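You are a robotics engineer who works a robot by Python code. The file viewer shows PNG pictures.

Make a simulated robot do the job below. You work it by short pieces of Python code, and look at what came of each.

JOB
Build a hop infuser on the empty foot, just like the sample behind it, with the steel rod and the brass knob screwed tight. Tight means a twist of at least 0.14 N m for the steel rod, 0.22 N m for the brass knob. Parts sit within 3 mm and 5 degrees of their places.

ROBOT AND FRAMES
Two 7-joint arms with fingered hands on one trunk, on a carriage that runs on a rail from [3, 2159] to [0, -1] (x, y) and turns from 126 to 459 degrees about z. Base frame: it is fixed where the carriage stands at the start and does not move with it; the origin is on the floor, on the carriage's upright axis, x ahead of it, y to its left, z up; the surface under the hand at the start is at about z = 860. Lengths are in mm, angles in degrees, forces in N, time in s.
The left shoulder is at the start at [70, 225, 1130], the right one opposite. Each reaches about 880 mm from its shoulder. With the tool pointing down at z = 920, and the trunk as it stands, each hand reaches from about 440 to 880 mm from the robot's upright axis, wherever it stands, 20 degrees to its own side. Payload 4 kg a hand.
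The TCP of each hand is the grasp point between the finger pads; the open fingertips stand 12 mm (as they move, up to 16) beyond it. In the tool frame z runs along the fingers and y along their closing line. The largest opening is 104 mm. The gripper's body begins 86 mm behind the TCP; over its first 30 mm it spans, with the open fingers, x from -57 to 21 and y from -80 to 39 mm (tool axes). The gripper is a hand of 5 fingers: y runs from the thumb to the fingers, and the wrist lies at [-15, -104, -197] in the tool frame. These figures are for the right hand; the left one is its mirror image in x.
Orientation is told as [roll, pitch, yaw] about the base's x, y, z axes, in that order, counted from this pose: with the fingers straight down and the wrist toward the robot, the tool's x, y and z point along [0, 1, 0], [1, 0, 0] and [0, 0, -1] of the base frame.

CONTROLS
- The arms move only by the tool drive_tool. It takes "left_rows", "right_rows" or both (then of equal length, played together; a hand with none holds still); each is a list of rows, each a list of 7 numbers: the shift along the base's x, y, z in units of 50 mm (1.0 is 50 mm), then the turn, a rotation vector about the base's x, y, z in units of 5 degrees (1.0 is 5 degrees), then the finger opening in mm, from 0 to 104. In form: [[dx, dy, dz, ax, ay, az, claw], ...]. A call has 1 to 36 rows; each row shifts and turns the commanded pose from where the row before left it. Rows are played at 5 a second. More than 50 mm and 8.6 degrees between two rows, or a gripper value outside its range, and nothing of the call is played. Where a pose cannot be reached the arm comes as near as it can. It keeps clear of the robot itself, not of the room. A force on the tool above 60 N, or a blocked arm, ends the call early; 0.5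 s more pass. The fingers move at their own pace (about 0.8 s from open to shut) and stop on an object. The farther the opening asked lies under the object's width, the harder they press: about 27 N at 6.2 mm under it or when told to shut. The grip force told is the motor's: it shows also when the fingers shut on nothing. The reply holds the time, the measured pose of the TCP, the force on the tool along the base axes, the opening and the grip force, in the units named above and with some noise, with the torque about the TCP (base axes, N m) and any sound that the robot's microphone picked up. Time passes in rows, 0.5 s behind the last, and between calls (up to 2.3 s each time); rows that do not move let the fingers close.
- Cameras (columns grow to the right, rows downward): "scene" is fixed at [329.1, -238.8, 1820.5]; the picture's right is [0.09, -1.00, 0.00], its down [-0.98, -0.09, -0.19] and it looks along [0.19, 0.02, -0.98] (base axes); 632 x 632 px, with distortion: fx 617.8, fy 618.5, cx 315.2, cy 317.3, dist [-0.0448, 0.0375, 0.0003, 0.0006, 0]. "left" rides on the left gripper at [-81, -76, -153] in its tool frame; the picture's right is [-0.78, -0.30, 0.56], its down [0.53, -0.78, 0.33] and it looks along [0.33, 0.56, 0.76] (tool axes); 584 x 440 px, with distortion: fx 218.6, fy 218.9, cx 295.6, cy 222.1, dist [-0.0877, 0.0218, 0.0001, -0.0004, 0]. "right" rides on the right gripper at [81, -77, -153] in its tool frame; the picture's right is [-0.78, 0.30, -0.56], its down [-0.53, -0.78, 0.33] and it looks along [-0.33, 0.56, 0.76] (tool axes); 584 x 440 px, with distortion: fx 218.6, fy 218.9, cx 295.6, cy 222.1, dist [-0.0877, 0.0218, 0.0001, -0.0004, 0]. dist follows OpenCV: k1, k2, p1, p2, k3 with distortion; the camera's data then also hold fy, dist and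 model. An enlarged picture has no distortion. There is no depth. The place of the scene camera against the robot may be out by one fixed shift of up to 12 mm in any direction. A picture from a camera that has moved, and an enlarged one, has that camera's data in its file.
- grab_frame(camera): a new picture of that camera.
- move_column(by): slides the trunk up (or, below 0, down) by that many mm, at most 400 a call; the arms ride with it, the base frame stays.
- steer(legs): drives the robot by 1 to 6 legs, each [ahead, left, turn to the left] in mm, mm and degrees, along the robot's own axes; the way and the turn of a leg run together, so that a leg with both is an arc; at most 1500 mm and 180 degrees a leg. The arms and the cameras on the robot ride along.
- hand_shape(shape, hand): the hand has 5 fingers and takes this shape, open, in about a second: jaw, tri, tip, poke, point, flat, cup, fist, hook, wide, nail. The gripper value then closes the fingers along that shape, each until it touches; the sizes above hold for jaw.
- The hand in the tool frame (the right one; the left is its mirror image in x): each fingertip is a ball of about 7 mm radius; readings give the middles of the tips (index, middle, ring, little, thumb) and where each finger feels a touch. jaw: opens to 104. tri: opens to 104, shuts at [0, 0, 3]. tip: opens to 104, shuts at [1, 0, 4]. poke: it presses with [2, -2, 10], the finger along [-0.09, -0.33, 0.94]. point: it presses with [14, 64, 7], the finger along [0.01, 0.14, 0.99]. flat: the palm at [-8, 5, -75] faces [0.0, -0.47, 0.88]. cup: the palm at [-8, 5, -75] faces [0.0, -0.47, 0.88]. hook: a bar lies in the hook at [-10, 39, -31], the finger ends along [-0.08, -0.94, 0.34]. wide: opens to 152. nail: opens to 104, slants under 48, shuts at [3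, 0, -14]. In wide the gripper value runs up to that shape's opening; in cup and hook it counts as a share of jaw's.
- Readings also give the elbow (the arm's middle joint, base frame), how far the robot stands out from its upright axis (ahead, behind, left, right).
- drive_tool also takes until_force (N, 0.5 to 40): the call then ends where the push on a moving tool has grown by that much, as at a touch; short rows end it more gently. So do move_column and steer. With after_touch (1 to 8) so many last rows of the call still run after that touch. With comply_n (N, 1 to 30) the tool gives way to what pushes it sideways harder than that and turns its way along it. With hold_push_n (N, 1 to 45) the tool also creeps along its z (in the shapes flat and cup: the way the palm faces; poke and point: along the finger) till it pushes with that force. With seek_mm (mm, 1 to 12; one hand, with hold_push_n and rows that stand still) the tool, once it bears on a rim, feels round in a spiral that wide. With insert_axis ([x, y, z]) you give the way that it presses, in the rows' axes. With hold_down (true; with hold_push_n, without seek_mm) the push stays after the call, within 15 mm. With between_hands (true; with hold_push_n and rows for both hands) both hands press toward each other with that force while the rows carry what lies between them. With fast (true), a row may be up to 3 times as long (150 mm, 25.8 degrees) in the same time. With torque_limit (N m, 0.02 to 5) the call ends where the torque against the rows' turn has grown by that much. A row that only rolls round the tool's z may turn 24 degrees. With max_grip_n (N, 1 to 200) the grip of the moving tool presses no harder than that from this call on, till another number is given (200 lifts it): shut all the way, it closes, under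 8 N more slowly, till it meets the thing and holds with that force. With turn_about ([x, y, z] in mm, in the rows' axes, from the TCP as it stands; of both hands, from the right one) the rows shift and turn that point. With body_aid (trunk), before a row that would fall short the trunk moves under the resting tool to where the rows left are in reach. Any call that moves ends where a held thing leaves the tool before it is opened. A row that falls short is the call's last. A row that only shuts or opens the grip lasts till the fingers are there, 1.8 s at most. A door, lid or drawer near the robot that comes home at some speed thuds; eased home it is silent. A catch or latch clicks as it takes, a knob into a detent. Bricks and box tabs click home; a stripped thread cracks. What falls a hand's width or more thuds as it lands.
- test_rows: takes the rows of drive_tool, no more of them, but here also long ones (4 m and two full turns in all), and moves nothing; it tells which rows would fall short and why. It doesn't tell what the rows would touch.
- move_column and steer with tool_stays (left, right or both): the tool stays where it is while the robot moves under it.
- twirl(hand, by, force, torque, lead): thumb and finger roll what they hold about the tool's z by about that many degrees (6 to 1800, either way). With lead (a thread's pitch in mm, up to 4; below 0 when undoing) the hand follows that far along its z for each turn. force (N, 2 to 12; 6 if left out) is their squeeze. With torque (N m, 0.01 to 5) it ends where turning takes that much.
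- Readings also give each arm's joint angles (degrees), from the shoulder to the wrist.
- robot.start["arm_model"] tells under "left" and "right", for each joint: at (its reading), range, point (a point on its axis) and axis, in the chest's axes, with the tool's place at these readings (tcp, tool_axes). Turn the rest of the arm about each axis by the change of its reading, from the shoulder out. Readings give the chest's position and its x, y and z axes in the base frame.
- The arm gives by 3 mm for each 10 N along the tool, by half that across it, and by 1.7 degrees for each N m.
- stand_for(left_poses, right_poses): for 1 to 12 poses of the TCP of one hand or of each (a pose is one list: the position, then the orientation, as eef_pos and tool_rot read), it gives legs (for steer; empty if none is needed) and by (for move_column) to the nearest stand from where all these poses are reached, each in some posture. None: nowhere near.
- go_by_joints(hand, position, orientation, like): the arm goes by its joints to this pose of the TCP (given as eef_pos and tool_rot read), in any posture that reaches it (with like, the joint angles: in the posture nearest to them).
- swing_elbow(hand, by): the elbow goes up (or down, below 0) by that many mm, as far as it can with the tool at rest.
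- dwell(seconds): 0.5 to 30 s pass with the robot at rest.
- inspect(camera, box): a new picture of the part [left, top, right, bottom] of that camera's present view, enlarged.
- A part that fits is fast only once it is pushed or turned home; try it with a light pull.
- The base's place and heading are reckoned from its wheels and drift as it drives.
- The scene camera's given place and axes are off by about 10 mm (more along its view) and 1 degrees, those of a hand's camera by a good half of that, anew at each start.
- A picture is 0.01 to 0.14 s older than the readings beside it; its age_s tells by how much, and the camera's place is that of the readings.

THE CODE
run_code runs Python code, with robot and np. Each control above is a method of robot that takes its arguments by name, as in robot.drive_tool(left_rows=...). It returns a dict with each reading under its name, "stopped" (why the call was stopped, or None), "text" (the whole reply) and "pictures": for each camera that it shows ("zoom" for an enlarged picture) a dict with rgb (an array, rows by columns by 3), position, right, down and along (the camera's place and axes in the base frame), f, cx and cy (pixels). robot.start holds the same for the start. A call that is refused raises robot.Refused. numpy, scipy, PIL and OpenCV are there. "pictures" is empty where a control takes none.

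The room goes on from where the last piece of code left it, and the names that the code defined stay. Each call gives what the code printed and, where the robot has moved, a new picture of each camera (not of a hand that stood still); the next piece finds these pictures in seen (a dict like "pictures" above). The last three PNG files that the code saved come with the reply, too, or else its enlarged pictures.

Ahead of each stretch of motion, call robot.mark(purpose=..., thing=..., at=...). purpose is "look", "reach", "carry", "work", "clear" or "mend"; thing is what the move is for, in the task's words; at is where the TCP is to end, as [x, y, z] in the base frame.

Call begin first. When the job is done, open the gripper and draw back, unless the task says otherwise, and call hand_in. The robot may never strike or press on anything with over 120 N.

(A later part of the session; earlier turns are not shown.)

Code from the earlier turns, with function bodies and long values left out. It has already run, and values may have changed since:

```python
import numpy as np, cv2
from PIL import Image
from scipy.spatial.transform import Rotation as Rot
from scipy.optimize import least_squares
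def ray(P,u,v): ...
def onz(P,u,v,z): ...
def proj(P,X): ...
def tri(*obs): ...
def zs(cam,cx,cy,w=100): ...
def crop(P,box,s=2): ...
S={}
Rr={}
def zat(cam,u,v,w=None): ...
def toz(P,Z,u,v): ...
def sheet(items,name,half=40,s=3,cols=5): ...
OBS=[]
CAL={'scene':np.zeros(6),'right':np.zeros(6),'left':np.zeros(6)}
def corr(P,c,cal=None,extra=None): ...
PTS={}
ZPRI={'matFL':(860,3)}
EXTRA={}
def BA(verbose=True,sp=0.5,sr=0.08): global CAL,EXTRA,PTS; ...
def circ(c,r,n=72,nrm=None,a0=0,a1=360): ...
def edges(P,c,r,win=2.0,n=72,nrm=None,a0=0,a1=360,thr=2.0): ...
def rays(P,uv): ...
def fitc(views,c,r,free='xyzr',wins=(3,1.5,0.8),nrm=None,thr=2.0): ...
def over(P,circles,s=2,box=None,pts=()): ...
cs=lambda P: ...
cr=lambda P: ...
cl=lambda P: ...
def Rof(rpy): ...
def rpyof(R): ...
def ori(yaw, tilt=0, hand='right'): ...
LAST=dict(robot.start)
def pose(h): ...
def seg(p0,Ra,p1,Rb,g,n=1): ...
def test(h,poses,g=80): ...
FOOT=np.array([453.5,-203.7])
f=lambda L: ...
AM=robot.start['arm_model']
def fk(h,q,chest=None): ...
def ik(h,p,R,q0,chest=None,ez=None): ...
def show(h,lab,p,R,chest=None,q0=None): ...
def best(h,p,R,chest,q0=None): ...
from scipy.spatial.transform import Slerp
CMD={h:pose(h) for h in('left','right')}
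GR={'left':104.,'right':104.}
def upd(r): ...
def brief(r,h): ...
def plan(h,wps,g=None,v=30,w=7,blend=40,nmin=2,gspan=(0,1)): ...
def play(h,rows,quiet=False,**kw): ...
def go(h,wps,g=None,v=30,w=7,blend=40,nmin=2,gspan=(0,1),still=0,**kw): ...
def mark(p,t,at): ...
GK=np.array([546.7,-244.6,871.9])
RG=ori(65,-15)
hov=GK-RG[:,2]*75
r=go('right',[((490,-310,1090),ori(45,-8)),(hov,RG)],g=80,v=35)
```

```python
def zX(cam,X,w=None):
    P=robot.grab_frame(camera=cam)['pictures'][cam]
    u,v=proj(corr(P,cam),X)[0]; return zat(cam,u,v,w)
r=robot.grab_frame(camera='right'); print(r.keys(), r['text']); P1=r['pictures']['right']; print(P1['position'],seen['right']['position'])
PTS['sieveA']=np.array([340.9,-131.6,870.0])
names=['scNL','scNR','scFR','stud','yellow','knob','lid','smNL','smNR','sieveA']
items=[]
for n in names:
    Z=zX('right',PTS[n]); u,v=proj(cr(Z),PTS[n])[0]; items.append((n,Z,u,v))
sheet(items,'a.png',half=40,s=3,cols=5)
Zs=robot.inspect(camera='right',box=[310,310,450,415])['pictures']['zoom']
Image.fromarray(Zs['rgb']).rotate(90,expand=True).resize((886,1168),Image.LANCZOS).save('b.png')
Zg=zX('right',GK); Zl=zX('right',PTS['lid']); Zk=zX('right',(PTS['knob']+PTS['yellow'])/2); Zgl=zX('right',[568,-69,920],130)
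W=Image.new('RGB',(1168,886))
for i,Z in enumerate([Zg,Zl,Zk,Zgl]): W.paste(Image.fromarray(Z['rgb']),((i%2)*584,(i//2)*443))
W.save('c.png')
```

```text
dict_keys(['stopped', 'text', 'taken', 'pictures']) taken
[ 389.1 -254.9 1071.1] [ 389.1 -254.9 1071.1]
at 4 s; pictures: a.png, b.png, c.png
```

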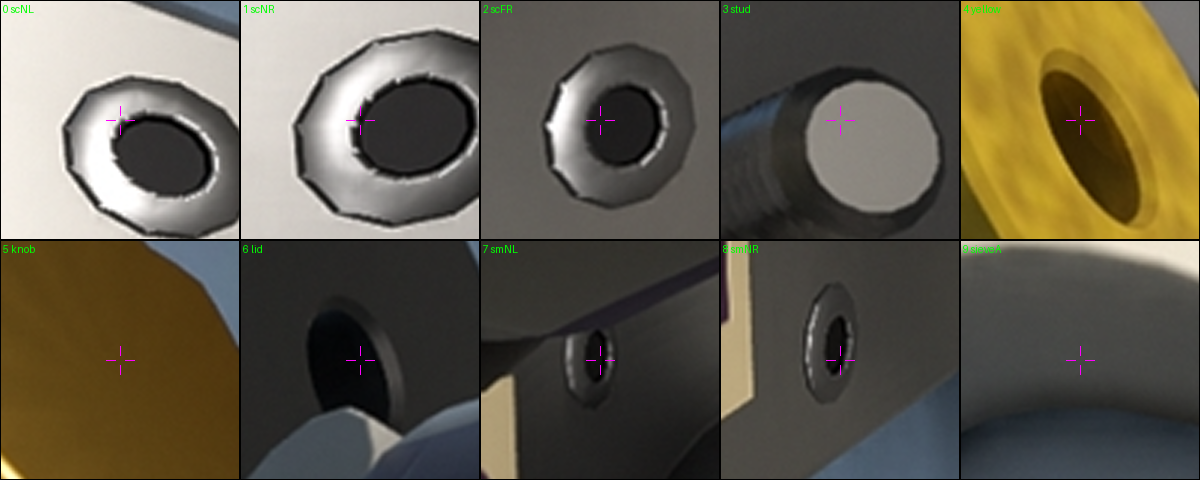

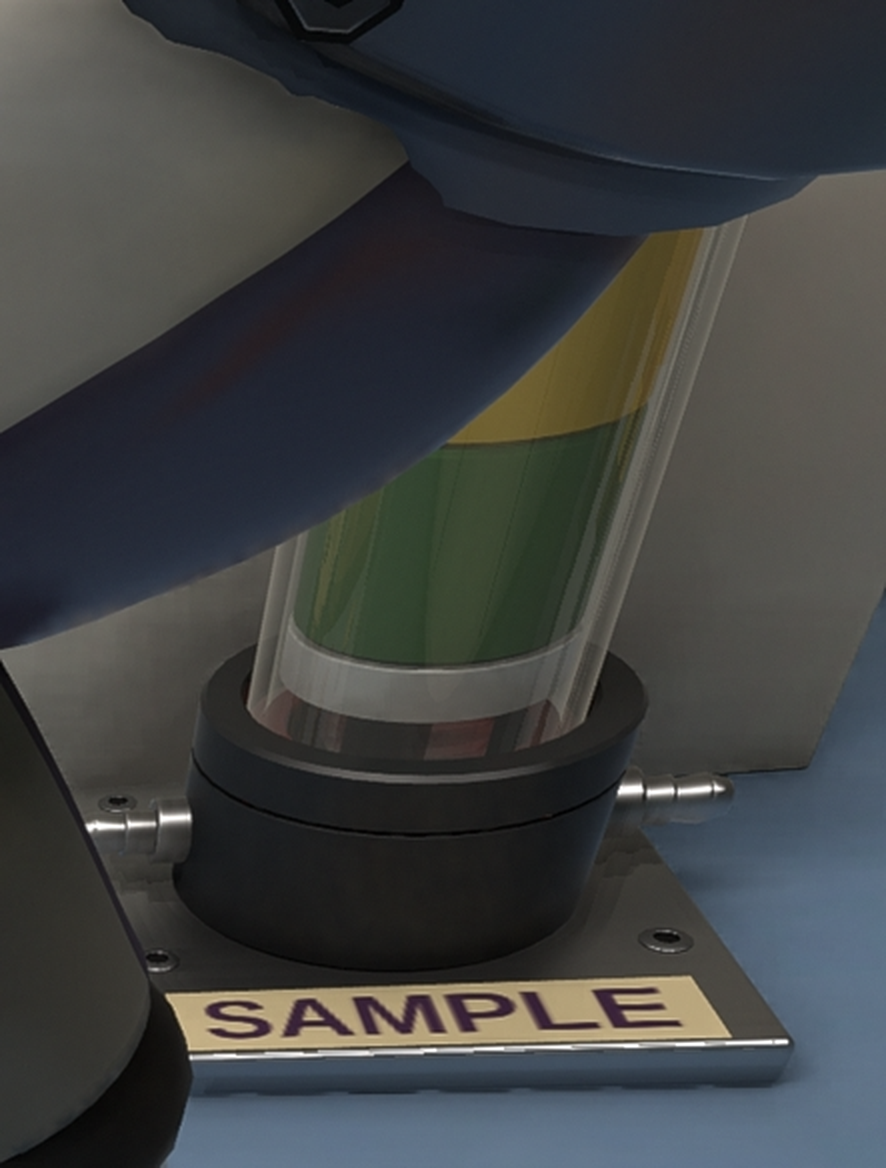

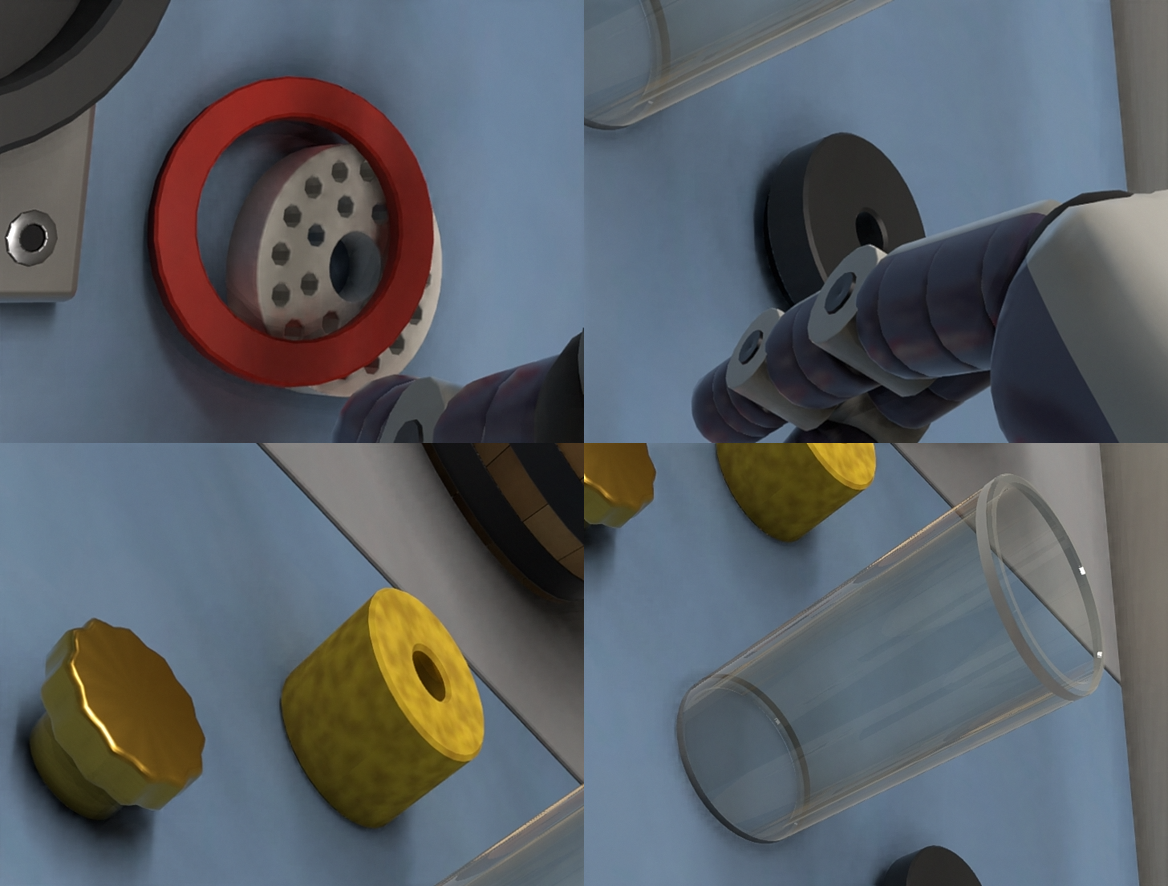

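```python
def addobs(cam,pid,items,offs,s=3,sg=1.0):
    for it,o in zip(items,offs):
        if o is None: continue
        OBS.append((cam,pid,it[1],it[0],it[2]+o[0]/s,it[3]+o[1]/s,o[2] if len(o)>2 else sg))
addobs('right',1,items,[(43,35),(55,7),(24,5),(33,26),(15,22,1.5),None,(-4,8,3),(-2,-4),(-4,-15),None])
OBS.append(('right',1,Zk,'knob',138,700-443,3))
BA()
def c1(P,cam='right',pid=1): return corr(P,cam,extra=EXTRA.get((cam,pid)))
Zf=zX('right',PTS['stud'],130); Za=zX('right',PTS['sieveA'],130)
V=[cs(S['gask']),c1(Rr['gask'],pid=0),c1(Zg)]
d=PTS['stud']-[453.5,-203.7,912.1]
print('gask',fitc(V,GK+d,28.6,'xyzrab',nrm=(-.25,.11,1),wins=(2,1,.6)),fitc(V,GK+d,20.7,'xyzrab',nrm=(-.25,.11,1),wins=(2,1,.6)))
print('sieveB',fitc(V,np.array([562.5,-252,869.5])+d,24,wins=(2,1,.6)))
V=[cs(S['foot']),c1(Rr['foot'],pid=0),c1(Zf)]
print('rim',fitc(V,PTS['stud'],30.4,wins=(1.5,.8)),fitc(V,PTS['stud'],37,wins=(1.5,.8)))
print('sieveA',fitc([cs(S['sieveA']),c1(Za)],PTS['sieveA']+d if 'sieveA' in PTS else np.array([340.9,-131.6,870])+d,24))
Image.fromarray(Zf['rgb']).resize((1168,886),Image.LANCZOS).save('a.png'); Image.fromarray(Za['rgb']).save('b.png')
```

```text
scene [ -3.8   -3.44 -22.35  -0.06  -0.33  -0.69] +- [2.21 3.23 3.39 0.21 0.14 0.28]
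right [ 0.86 -3.42 -1.91  0.19  0.14  0.45] +- [1.69 1.21 2.3  0.21 0.15 0.22]
left [ 0.63  0.7   3.61  0.09 -0.26  0.16] +- [2.16 2.59 2.55 0.3  0.25 0.26]
green [ 511.7 -458.5  894.5] +- [1.9 1.5 3.7]
hexA [ 407.1 -411.8  878.8] +- [1.6 1.2 4. ]
hexB [ 380.  -423.5  878.8] +- [1.6 1.2 4.1]
knob [492.1 -14.8 886.3] +- [1.7 1.7 2.7]
lid [665.2 -98.4 879.5] +- [1.8 2.  2.6]
matFL [884.8 144.6 859.2] +- [3.1 3.4 2.4]
matFR [ 883.1 -550.5  859.2] +- [3.  3.  2.5]
matNL [287.2 145.7 859.2] +- [2.3 2.  2.5]
matNR [ 285.8 -549.1  859.2] +- [2.1 1.4 2.5]
peg [ 401.8 -477.7  878.6] +- [1.9 2.2 7.8]
rodtop [ 393.1 -416.9 1019.4] +- [1.5 1.3 4.9]
scFL [ 495.8 -157.2  869.7] +- [1.4 1.4 2.6]
scFR [ 495.5 -247.   869.7] +- [1.4 1.3 2.6]
scNL [ 425.9 -157.   869.6] +- [1.3 1.2 2.6]
scNR [ 425.7 -246.8  869.7] +- [1.3 1.1 2.6]
signB [ 788.4 -263.2  859.3] +- [2.1 2.5 2.5]
signL [ 793.  -263.3 1168.7] +- [2.  2.5 2.6]
signR [ 792.4 -462.2 1168.8] +- [2.2 2.5 2.6]
smFL [ 774.9 -317.5  869.7] +- [2.2 2.4 2.6]
smNL [ 705.  -317.4  869.7] +- [2.  2.1 2.6]
smNR [ 704.8 -407.2  869.6] +- [2.1 2.1 2.6]
smknob [ 735.5 -362.3 1062.5] +- [2.3 2.2 3.2]
stud [ 455.7 -202.1  911. ] +- [1.3 1.2 2.6]
yellow [574.2  57.9 896.6] +- [2.  2.  2.7]
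rms 0.22878410073211453 []
{('left', 0): [0.0, 0.01, -0.03, 0.01, -0.0, -0.0], ('right', 0): [0.07, -0.02, -0.08, 0.0, -0.02, -0.01], ('right', 1): [-0.08, -0.0, 0.1, -0.01, 0.0, -0.0]}
Traceback (most recent call last):
  File "code16", line 10, in <module>
    Zf=zX('right',PTS['stud'],130); Za=zX('right',PTS['sieveA'],130)
                                                  ~~~^^^^^^^^^^
KeyError: 'sieveA'
at 4 s; pictures: 086_zoom.png
```

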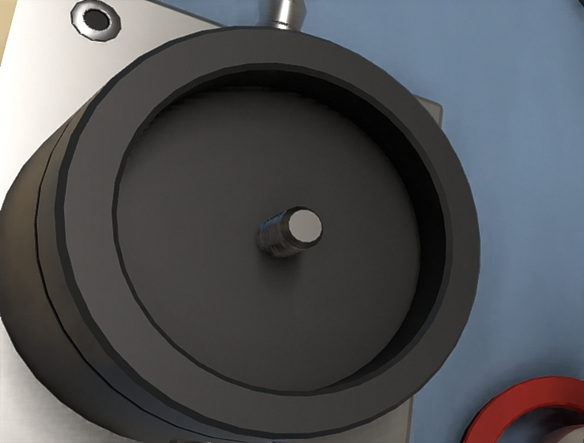

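```python
d=PTS['stud']-[453.5,-203.7,912.1]
Za=zX('right',np.array([340.9,-131.6,870])+d,130)
V=[cs(S['gask']),c1(Rr['gask'],pid=0),c1(Zg)]
print('gask',fitc(V,GK+d,28.6,'xyzrab',nrm=(-.25,.11,1),wins=(2,1,.6)),fitc(V,GK+d,20.7,'xyzrab',nrm=(-.25,.11,1),wins=(2,1,.6)))
print('sieveB',fitc(V,np.array([562.5,-252,869.5])+d,24,wins=(2,1,.6)))
V=[cs(S['foot']),c1(Rr['foot'],pid=0),c1(Zf)]
print('rim',fitc(V,PTS['stud'],30.4,wins=(1.5,.8)),fitc(V,PTS['stud'],37,wins=(1.5,.8)))
print('sieveA',fitc([cs(S['sieveA']),c1(Za)],np.array([340.9,-131.6,870])+d,24))
FOOT=PTS['stud'][:2].copy()
over(c1(Zf),[(*FOOT,901,29.7),(*FOOT,901,4),(*FOOT,911,30.5)],s=2).save('a.png'); Image.fromarray(Za['rgb']).save('b.png')
```

```text
gask (array([ 549.6 , -243.35,  870.86,   28.87,   -0.26,    0.12]), 0.08, 204) (array([ 549.61, -243.35,  870.75,   20.86,   -0.27,    0.12]), 0.07, 205)
sieveB (array([ 565.5 , -250.85,  868.5 ,   24.13]), 0.05, 172)
rim (array([ 455.68, -202.14,  910.98,   30.54]), 0.05, 216) (array([ 456.09, -201.87,  910.42,   37.28]), 0.18, 206)
sieveA (array([ 341.97, -129.39,  868.74,   24.1 ]), 0.04, 119)
at 4 s; pictures: a.png, b.png
```

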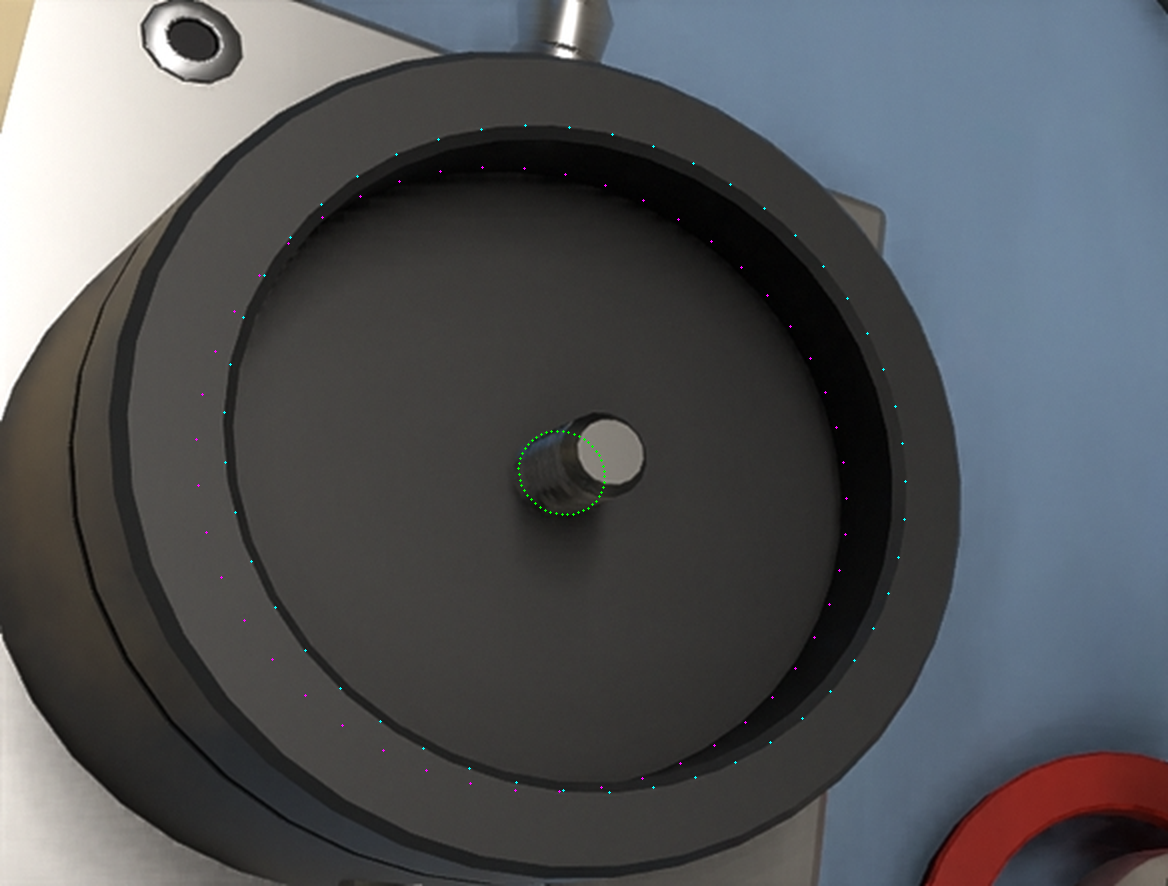

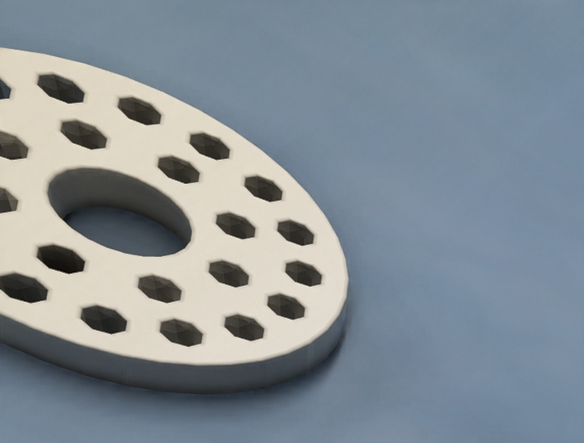

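```python
r=upd(robot.dwell(seconds=0.5)); brief(r,'right'); print(r['right_fingertips'])
def tipsW(h):
    p,R=pose(h); return np.array(LAST[h+'_fingertips'])@R.T+p
def drawtips(h,Z,idx=(0,1,4),s=2):
    P=corr(Z,h); T=tipsW(h); cs_=[]
    for i in idx:
        n=P['position']-T[i]; cs_.append((*T[i],7,n))
    return over(P,cs_,s=s)
T=tipsW('right')
Z=zX('right',T[0]); Zt=zX('right',T[4])
W=Image.new('RGB',(1168,443)); W.paste(drawtips('right',Z,s=1),(0,0)); W.paste(drawtips('right',Zt,s=1),(584,0)); W.save('a.png')
```

```text
t 4.7 stopped: None | eef_pos=[527.5, -234.1, 944.1] tool_rot=[-15.0, -0.1, 65.2] contact_force=[0.1, -0.7, -0.8] ft_torque=[-0.03, 0.06, 0.0] grip_width=79.0 finger_force=0.1 elbow=[220.0, -497.2, 1264.9]
    right_mean force: [-0.09, 0.25, 0.01]
[[9.4, 47.5, 3.9], [-8.7, 46.7, 4.8], [-25.6, -7.6, -55.6], [-36.5, -8.3, -62.0], [0.1, -47.9, 3.6]]
at 5 s; pictures: scene, a.png
```

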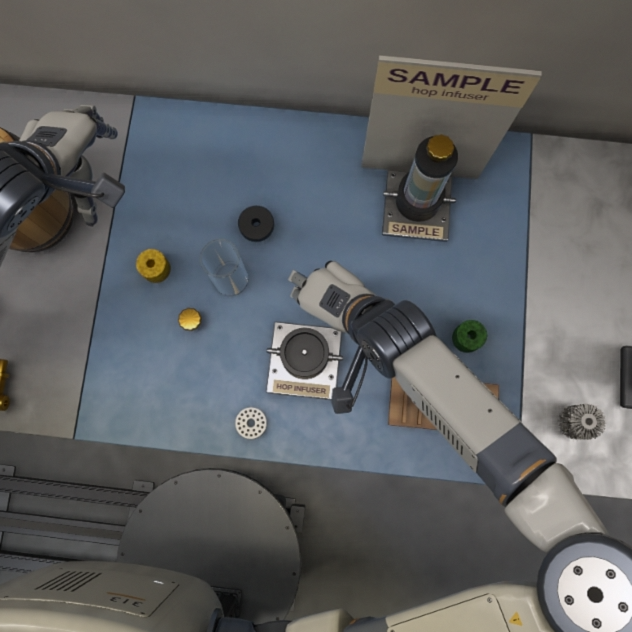

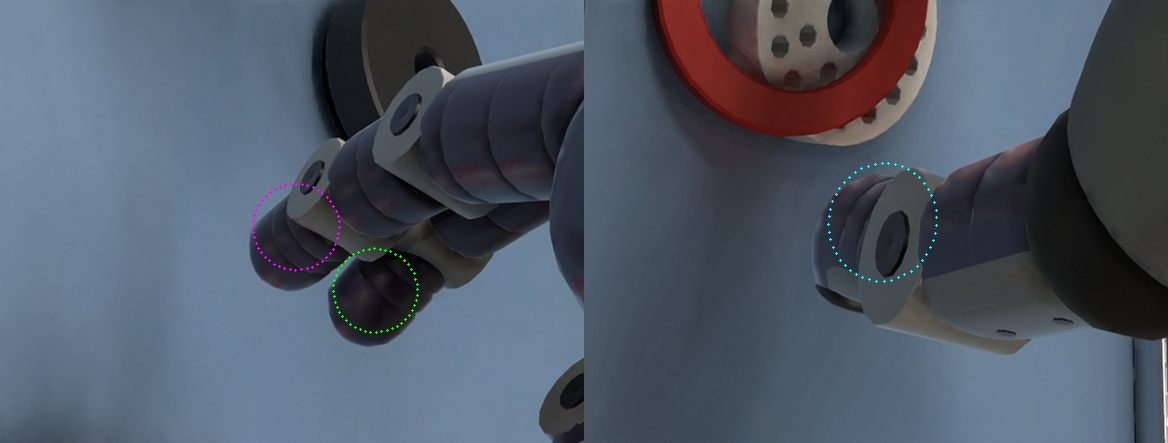

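```python
def sync(h): CMD[h]=pose(h)
RG=ori(65.6,-16); G0=np.array([549.0,-243.1,872.9])
mark('reach','red gasket',G0)
sync('right')
r=go('right',[(G0+[-2,1,10],RG)],g=76,v=25)
sync('right')
r=go('right',[(G0+[0,0,-3],RG)],g=76,v=2,until_force=2.0)
print(r['right_fingertips']); print(tipsW('right').round(1))
```

```text
t 6.2 stopped: None | eef_pos=[547.7, -242.9, 883.0] tool_rot=[-15.8, 0.0, 65.2] contact_force=[-0.7, -0.1, -0.6] ft_torque=[-0.04, 0.0, -0.03] grip_width=75.0 finger_force=0.2 elbow=[253.3, -488.3, 1241.4]
    right joints allow a turn about the tool's z of: [0.0, -90.0]
    cmd [ 547.  -242.1  882.9] [-16.    0.   65.6]
t 8.2 stopped: stopped in row 8 (right hand): the force on the tool changed by as much as was asked; the commanded pose now lies on the row's line, as far along as the tool got | eef_pos=[549.4, -243.6, 873.3] tool_rot=[-15.8, 0.0, 65.6] contact_force=[1.0, -0.5, -0.2] ft_torque=[-0.01, -0.01, -0.01] grip_width=74.9 finger_force=0.1 elbow=[256.9, -486.1, 1242.7]
    right_touch: [[12.5, 49.7, 10.9], -, -, -, -]
    right joints allow a turn about the tool's z of: [0.0, -80.0]
    stopped in row 8 (right hand): the force on the tool changed by as much as was asked; the commanded pose now lies on the row's line, as far along as the tool got
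    cmd [ 549.4 -243.6  873.3] [-15.8   0.   65.6]
[[8.8, 45.2, 4.2], [-9.0, 45.3, 4.6], [-25.6, -7.6, -55.6], [-36.5, -8.3, -62.0], [0.6, -45.5, 3.3]]
[[ 561.4 -199.4  866.9]
 [ 577.1 -206.4  871.3]
 [ 554.9 -254.4  933.8]
 [ 562.6 -258.7  942.9]
 [ 530.9 -285.2  870. ]]
at 8 s; pictures: scene, right
```

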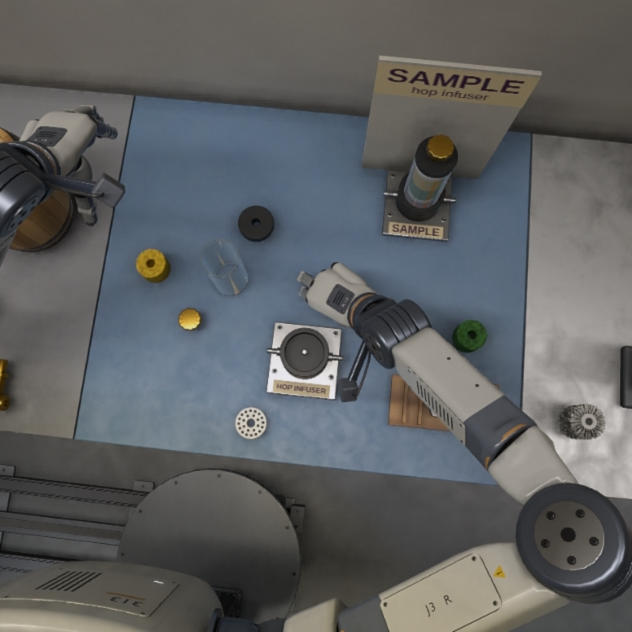

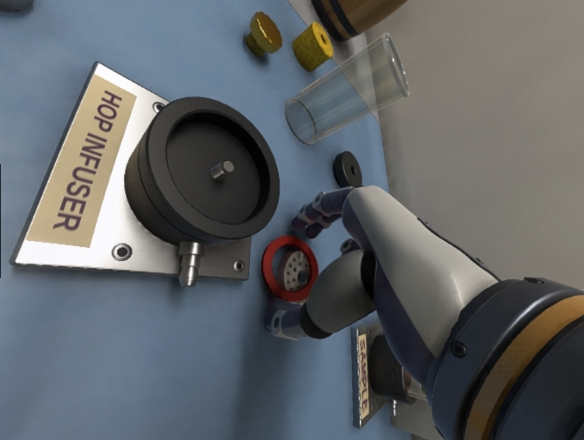

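```python
ZPRI['matFL']=(859.5,0.6)
def look(cam,names,fn='a.png',half=40,s=3,cols=5):
    items=[]
    for n in names:
        Z=zX(cam,PTS[n]); u,v=proj(corr(Z,cam),PTS[n])[0]; items.append((n,Z,u,v))
    sheet(items,fn,half=half,s=s,cols=cols); return items
it2=look('right',['scNR','scFR','stud','yellow','lid','smNL','smNR'],half=60,s=2)
mark('reach','red gasket',G0+[0,0,1])
r=play('right',[[0,0,0.7/50,0,0,0,66],[0,0,0,0,0,0,48],[0,0,0,0,0,0,48],[0,0,0,0,0,0,48]],max_grip_n=6)
print(r['right_fingertips'])
Zg2=zX('right',G0); Image.fromarray(Zg2['rgb']).resize((1168,886),Image.LANCZOS).save('b.png')
```

```text
t 9.9 stopped: None | eef_pos=[549.0, -243.1, 874.8] tool_rot=[-15.8, 0.0, 65.6] contact_force=[-1.0, -0.1, 0.4] ft_torque=[0.01, 0.01, 0.01] grip_width=52.8 finger_force=5.6 elbow=[254.5, -487.3, 1241.8]
    right_mean force: [0.16, -0.15, 0.39]
    right_touch: [[9.6, 32.3, 5.7], [-7.1, 29.7, 3.4], -, -, [1.2, -26.2, 3.2]]
    right joints allow a turn about the tool's z of: [0.0, -80.0]
    cmd [ 549.4 -243.6  874. ] [-15.8   0.   65.6]
[[9.6, 34.8, 4.1], [-9.4, 35.3, 3.7], [-25.0, -6.6, -59.7], [-35.8, -7.6, -65.0], [-0.6, -31.9, 2.2]]
at 10 s; pictures: scene, right, a.png, b.png
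```

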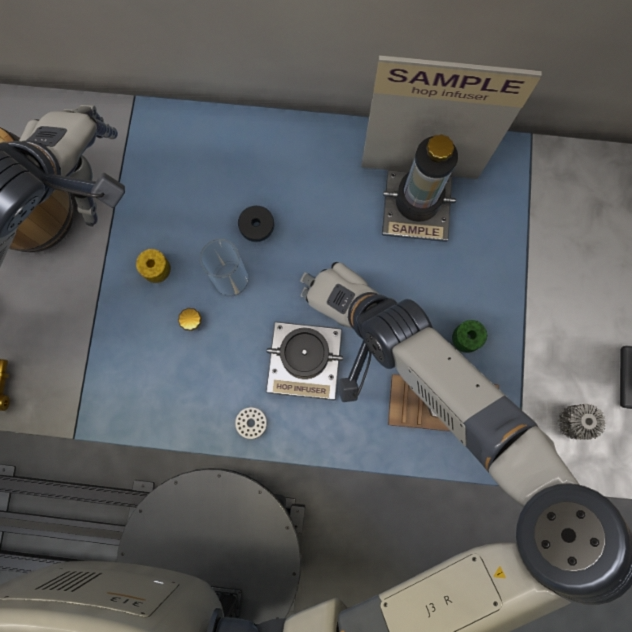

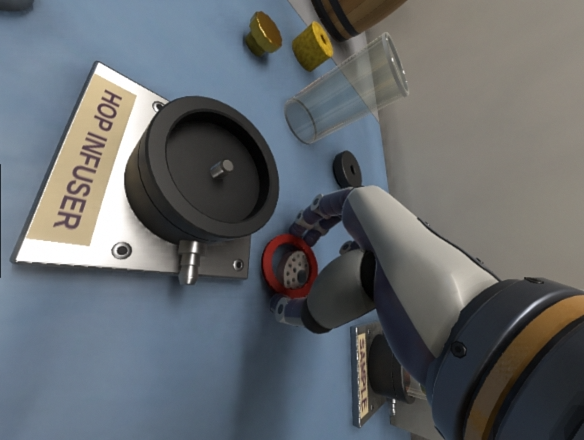

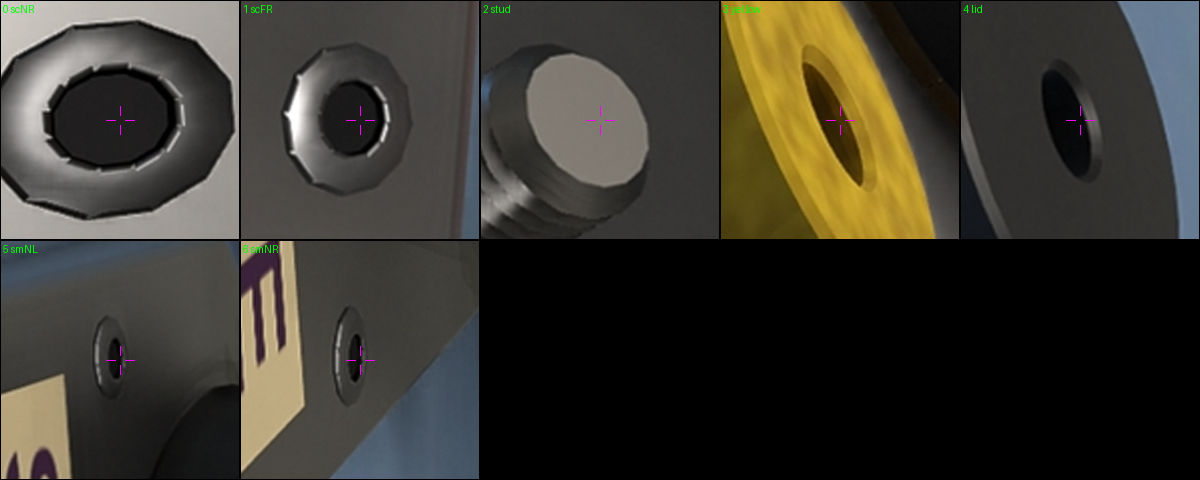

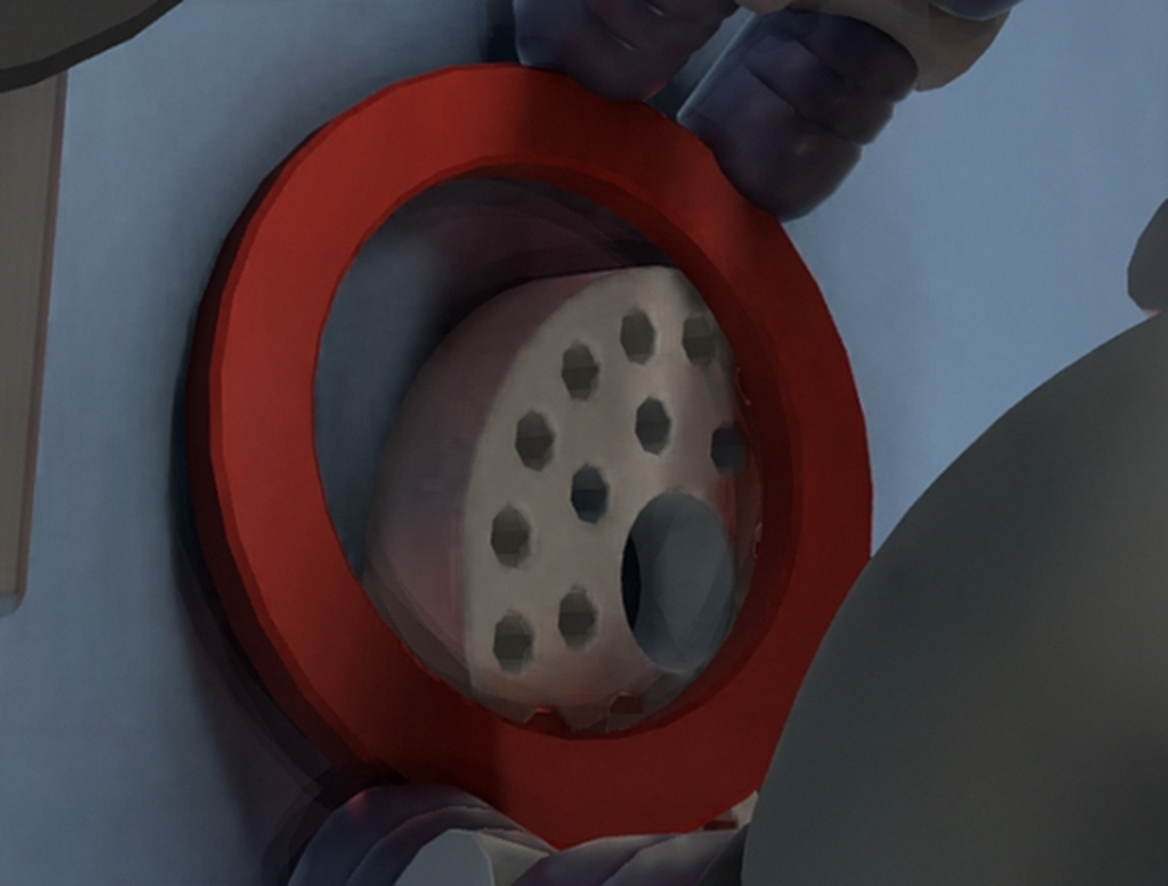

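```python
addobs('right',2,it2,[(-7,-3),(-7,-2),(-12,0),(0,-3,1.5),(-7,0,1.5),(-5,-2),(-4,-3)],s=2)
BA(verbose=False); print(CAL['right'].round(2),PTS['stud'].round(1),EXTRA[('right',2)].round(2))
FOOT=PTS['stud'][:2].copy()
sync('right'); p,R=pose('right')
tgt=np.array([FOOT[0],FOOT[1]-1.5,930])
mark('carry','red gasket',tgt)
r=go('right',[(p+[-4,2,62],ori(65,-8)),((FOOT[0]+15,FOOT[1]-8,945),ori(60,0)),(tgt,ori(60,0))],v=22,blend=25,still=2)
Zg3=zX('right',pose('right')[0]+[0,0,-10],120); Image.fromarray(Zg3['rgb']).resize((1168,886),Image.LANCZOS).save('a.png')
print(r['right_fingertips'])
```

```text
[ 1.29 -3.29 -2.53  0.18  0.16  0.49] [ 455.7 -202.2  911.1] [ 0.13 -0.02  0.15 -0.01 -0.   -0.01]
t 11.7 stopped: stopped in row 7 (right hand): the held thing left the tool; the commanded pose is now the measured one | eef_pos=[525.1, -233.3, 937.8] tool_rot=[-6.1, -0.1, 63.8] contact_force=[0.5, 0.0, 0.4] ft_torque=[0.01, 0.01, -0.01] grip_width=47.0 finger_force=0.1 elbow=[230.1, -502.9, 1248.4]
    right joints allow a turn about the tool's z of: [20.0, -90.0]
    stopped in row 7 (right hand): the held thing left the tool; the commanded pose is now the measured one
    cmd [ 525.1 -233.3  937.8] [-6.1 -0.1 63.8]
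[[9.2, 31.6, 4.1], [-9.6, 31.6, 4.1], [-24.7, -7.0, -56.2], [-35.8, -7.8, -61.6], [-0.5, -31.1, 2.3]]
at 12 s; pictures: scene, right, a.png
```

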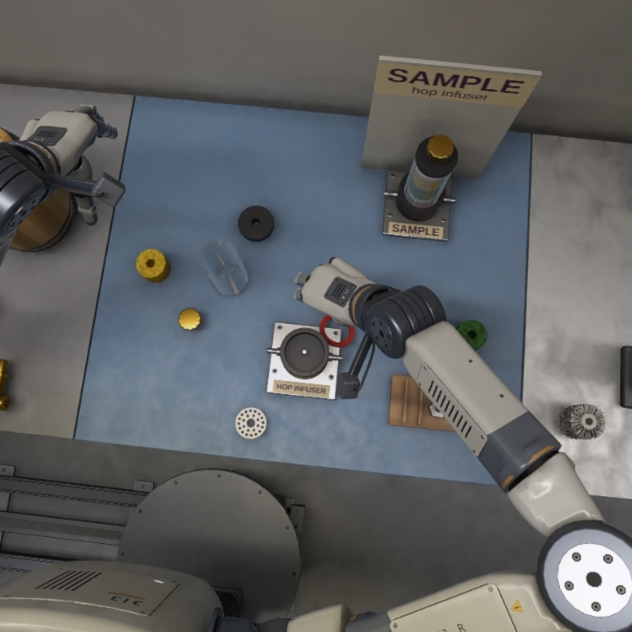

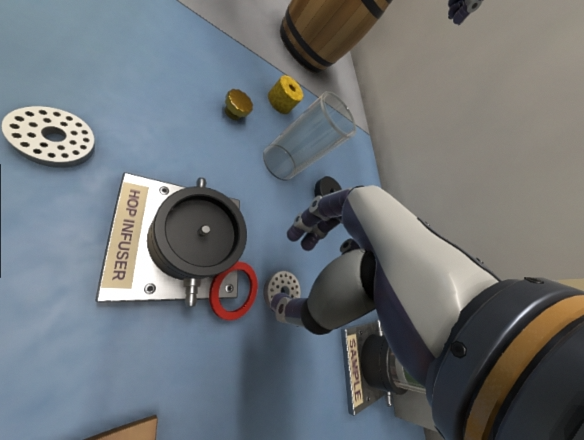

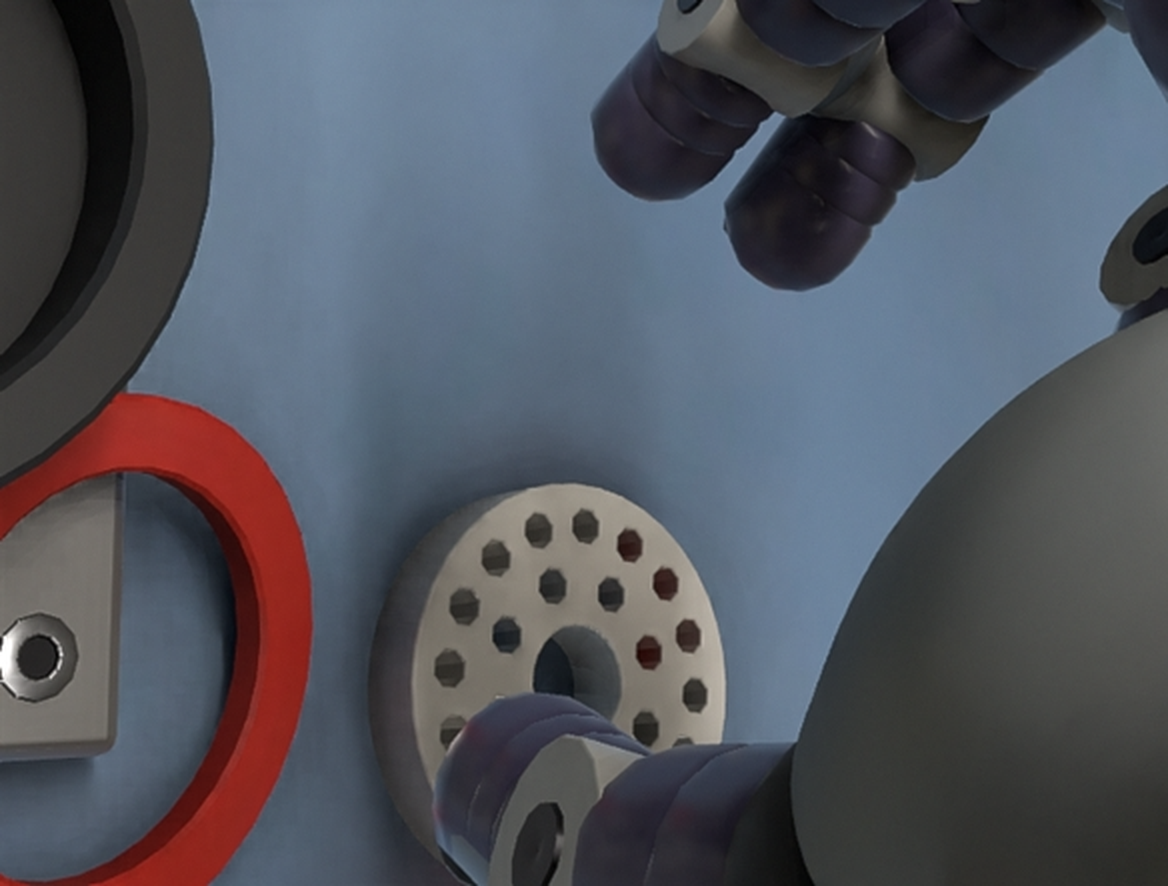

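```python
Zs=zs('scene',337,330); Zh=zat('right',233,291)
p=tri((cs(Zs),*toz(seen['scene'],Zs,337,330)),(cr(Zh),*toz(seen['right'],Zh,233,291))); print(p)
W=Image.new('RGB',(1216,632)); W.paste(Image.fromarray(Zs['rgb']),(0,0)); W.paste(Image.fromarray(Zh['rgb']),(632,0)); W.save('a.png')
def redfit(Z,cam):
    im=Z['rgb'].astype(float); m=((im[...,0]>1.7*im[...,1])&(im[...,0]>50)).astype(np.uint8); return m
for n in [(0,0,1),(0.2,-0.2,1)]:
    print(fitc([cs(Zs),cr(Zh)],p[0],28.9,'xyzab',nrm=n,wins=(4,2,1,.6)),fitc([cs(Zs),cr(Zh)],p[0],20.8,'xyzab',nrm=n,wins=(4,2,1,.6)))
```

```text
(array([ 502.9, -250. ,  863.4]), [0.9, 0.9])
(array([ 501.6 , -249.22,  871.62,   28.9 ,    0.16,   -0.16]), 0.18, 96) (array([ 502.26, -248.9 ,  863.38,   20.8 ,   -0.79,    0.37]), 0.13, 98)
(array([ 501.58, -249.22,  871.67,   28.9 ,    0.16,   -0.15]), 0.19, 97) (array([ 501.28, -249.58,  872.1 ,   20.8 ,    0.33,   -0.19]), 0.19, 110)
at 12 s; pictures: a.png
```

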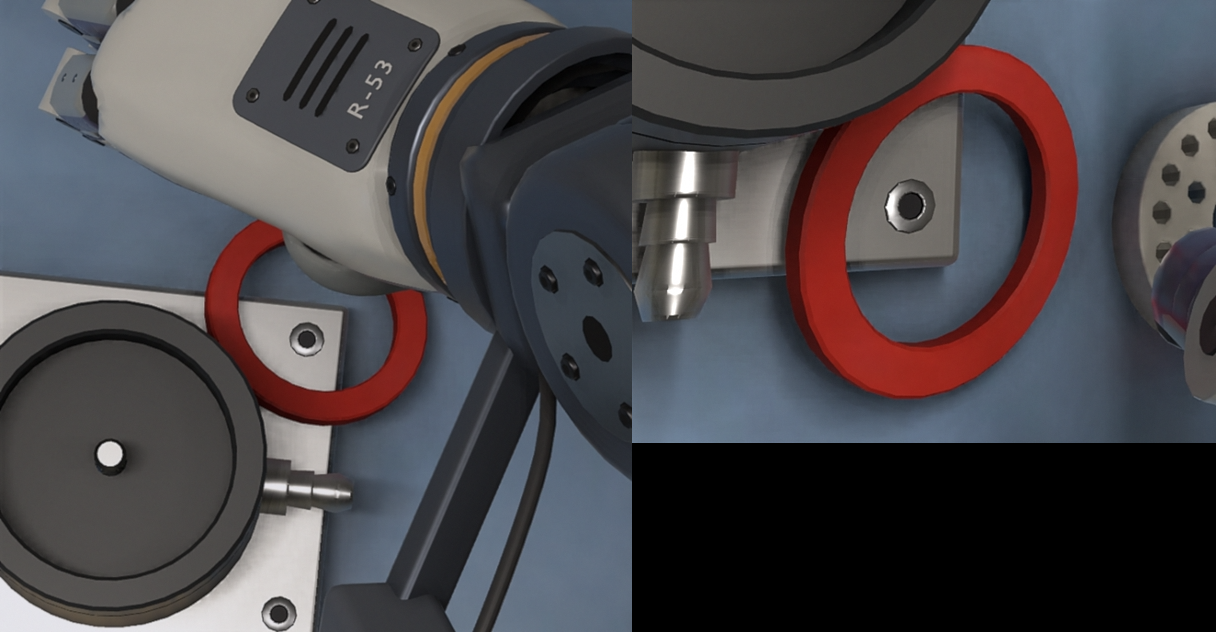

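```python
# hand-picked points on the top face's inner and outer edges
Ps,Ph=cs(Zs),cr(Zh)
def fitring(obs,p0):
    E=[(rays(P,np.array(uv,float)),r) for P,uv,r in obs]
    def res(q):
        nn=np.array([q[3],q[4],1]); return np.concatenate([np.linalg.norm(o+D*(((q[:3]-o)@nn)/(D@nn))[:,None]-q[:3],axis=1)-r for (o,D),r in E])
    s=least_squares(res,p0,loss='soft_l1',f_scale=.3); return s.x.round(3),np.abs(s.fun).max().round(2)
h=lambda L:[(u-632,v) for u,v in L]
q,e=fitring([(Ps,[(238,305),(252,260),(320,392),(394,325),(372,372),(262,367)],20.9),(Ps,[(206,305),(427,322),(400,388),(235,235)],28.7),
 (Ph,h([(846,240),(870,316),(912,342),(965,91),(900,118),(862,170)]),20.9),(Ph,h([(1078,180),(890,396),(970,46),(1030,310),(801,240)]),28.7)],[501.6,-249.2,871.6,.16,-.16]); print(q,e)
n=np.array([q[3],q[4],1]); n/=np.linalg.norm(n); print(np.degrees(np.arccos(n[2])),np.degrees(np.arctan2(n[1],n[0])))
W=Image.new('RGB',(1400,700))
cc=[(*q[:3],28.8,n),(*q[:3],20.9,n),(*(q[:3]-4*n),20.9,n),(*(q[:3]-4*n),29,n)]
W.paste(over(Ps,cc,s=2,box=(150,150,500,500)),(0,0)); W.paste(over(Ph,cc,s=1.6,box=(100,0,537,437)),(700,0)); W.save('a.png')
print('plate corner',onz(Ps,344,311,867.5))
```

```text
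[ 502.098 -249.474  874.087    0.272   -0.254] 1.73
20.413046273156525 -43.04007274087363
plate corner [ 503.93019808 -256.08511115  867.5       ]
at 12 s; pictures: a.png
```

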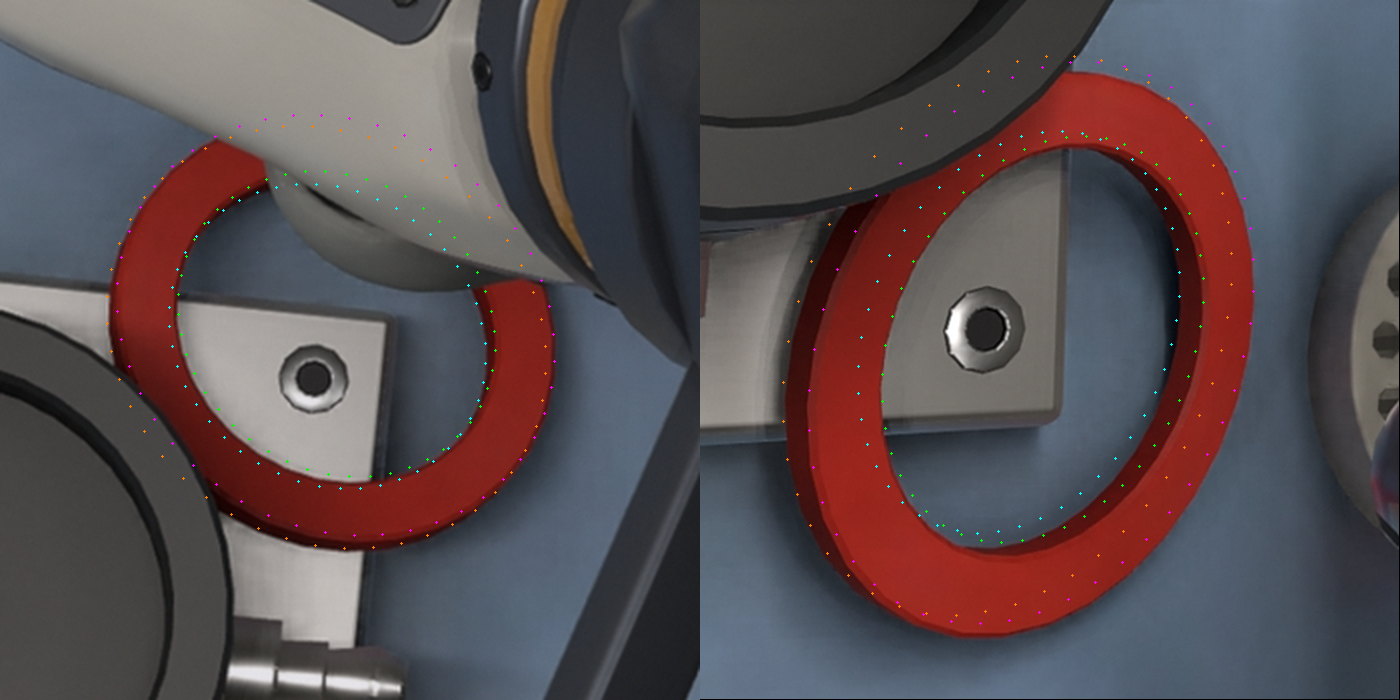

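```python
r=upd(robot.dwell(seconds=0.5)); brief(r,'right')
Zh2=zat('right',233,291); print(Zh['position'],Zh2['position'])
it3=look('right',['scNL','scNR','scFR','stud','yellow','smNR'],half=40,s=3,cols=6)
```

```text
t 12.2 stopped: None | eef_pos=[525.1, -232.0, 937.9] tool_rot=[-6.2, 0.0, 64.0] contact_force=[0.1, 0.9, -0.3] ft_torque=[-0.01, 0.0, 0.03] grip_width=47.0 finger_force=0.0 elbow=[230.1, -502.9, 1248.4]
    right_mean force: [0.62, -0.02, 0.17]
[ 404.3 -260.5 1082.3] [ 403.8 -259.4 1083.2]
at 12 s; pictures: scene, a.png
```

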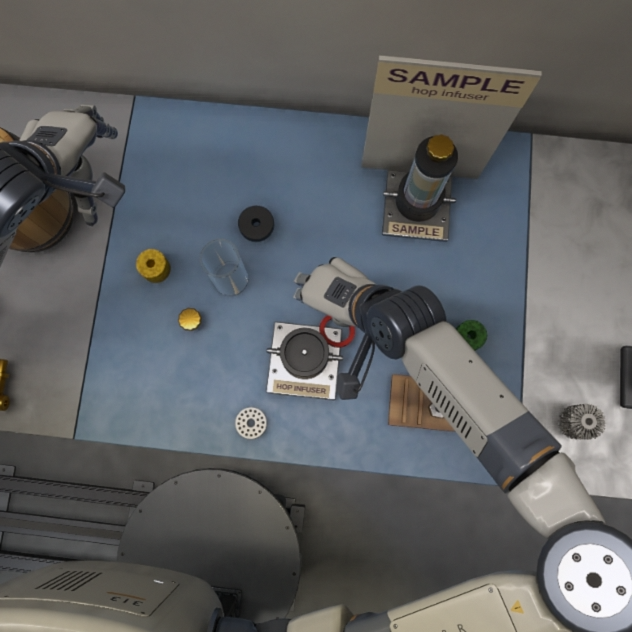

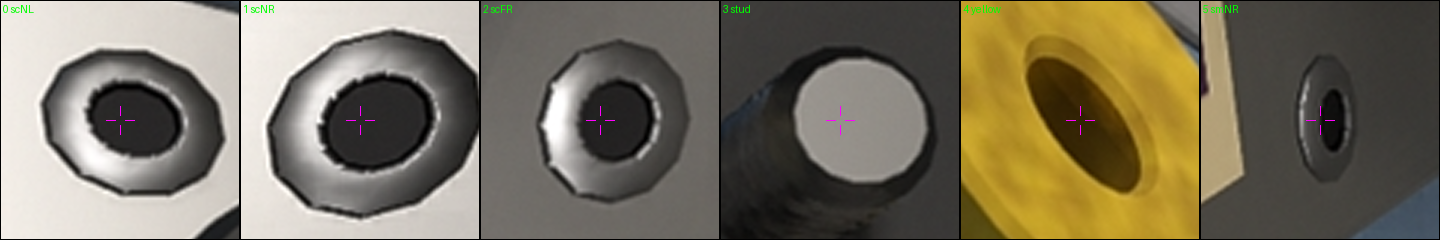

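```python
addobs('right',3,it3,[(16,0),(19,2),(16,1),(22,0),(10,-5,1.5),(13,0)],s=3)
BA(verbose=False,sp=0.6,sr=0.1); print(CAL['right'].round(2),PTS['stud'].round(1),{k:v.round(2).tolist() for k,v in EXTRA.items()})
Ps,Ph=cs(Zs),c1(Zh2,pid=3)
q,e=fitring([(Ps,[(238,305),(252,260),(320,392),(394,325),(372,372),(262,367)],20.9),(Ps,[(206,305),(427,322),(400,388),(235,235)],28.7),
 (Ph,h([(846,240),(870,316),(912,342),(965,91),(900,118),(862,170)]),20.9),(Ph,h([(1078,180),(890,396),(970,46),(1030,310),(801,240)]),28.7)],[501.6,-249.2,871.6,.16,-.16]); print(q,e)
n=np.array([q[3],q[4],1]); n/=np.linalg.norm(n); print(np.degrees(np.arccos(n[2])),np.degrees(np.arctan2(n[1],n[0])))
W=Image.new('RGB',(1400,700))
cc=[(*q[:3],28.8,n),(*q[:3],20.9,n),(*(q[:3]-4*n),20.9,n),(*(q[:3]-4*n),29,n)]
W.paste(over(Ps,cc,s=2,box=(150,150,500,500)),(0,0)); W.paste(over(Ph,cc,s=1.6,box=(100,0,537,437)),(700,0)); W.save('a.png')
print('barb tip',tri((Ps,352,494),(Ph,672-632,315)))
```

```text
[ 0.89 -3.08 -1.92  0.17  0.18  0.53] [ 456.1 -202.2  910.6] {('left', 0): [0.01, 0.01, -0.04, 0.01, -0.01, -0.01], ('right', 0): [0.13, -0.01, -0.04, 0.01, -0.02, 0.01], ('right', 1): [-0.08, -0.05, 0.15, 0.02, -0.01, 0.0], ('right', 2): [0.27, -0.06, 0.38, -0.0, -0.01, -0.0], ('right', 3): [-0.35, 0.09, -0.41, -0.01, 0.03, -0.02]}
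[ 502.082 -248.979  872.557    0.258   -0.238] 1.21
19.341581955369346 -42.69093721097431
barb tip (array([ 455.8, -261.8,  883.5]), [0.2, 0.2])
at 12 s; pictures: a.png
```

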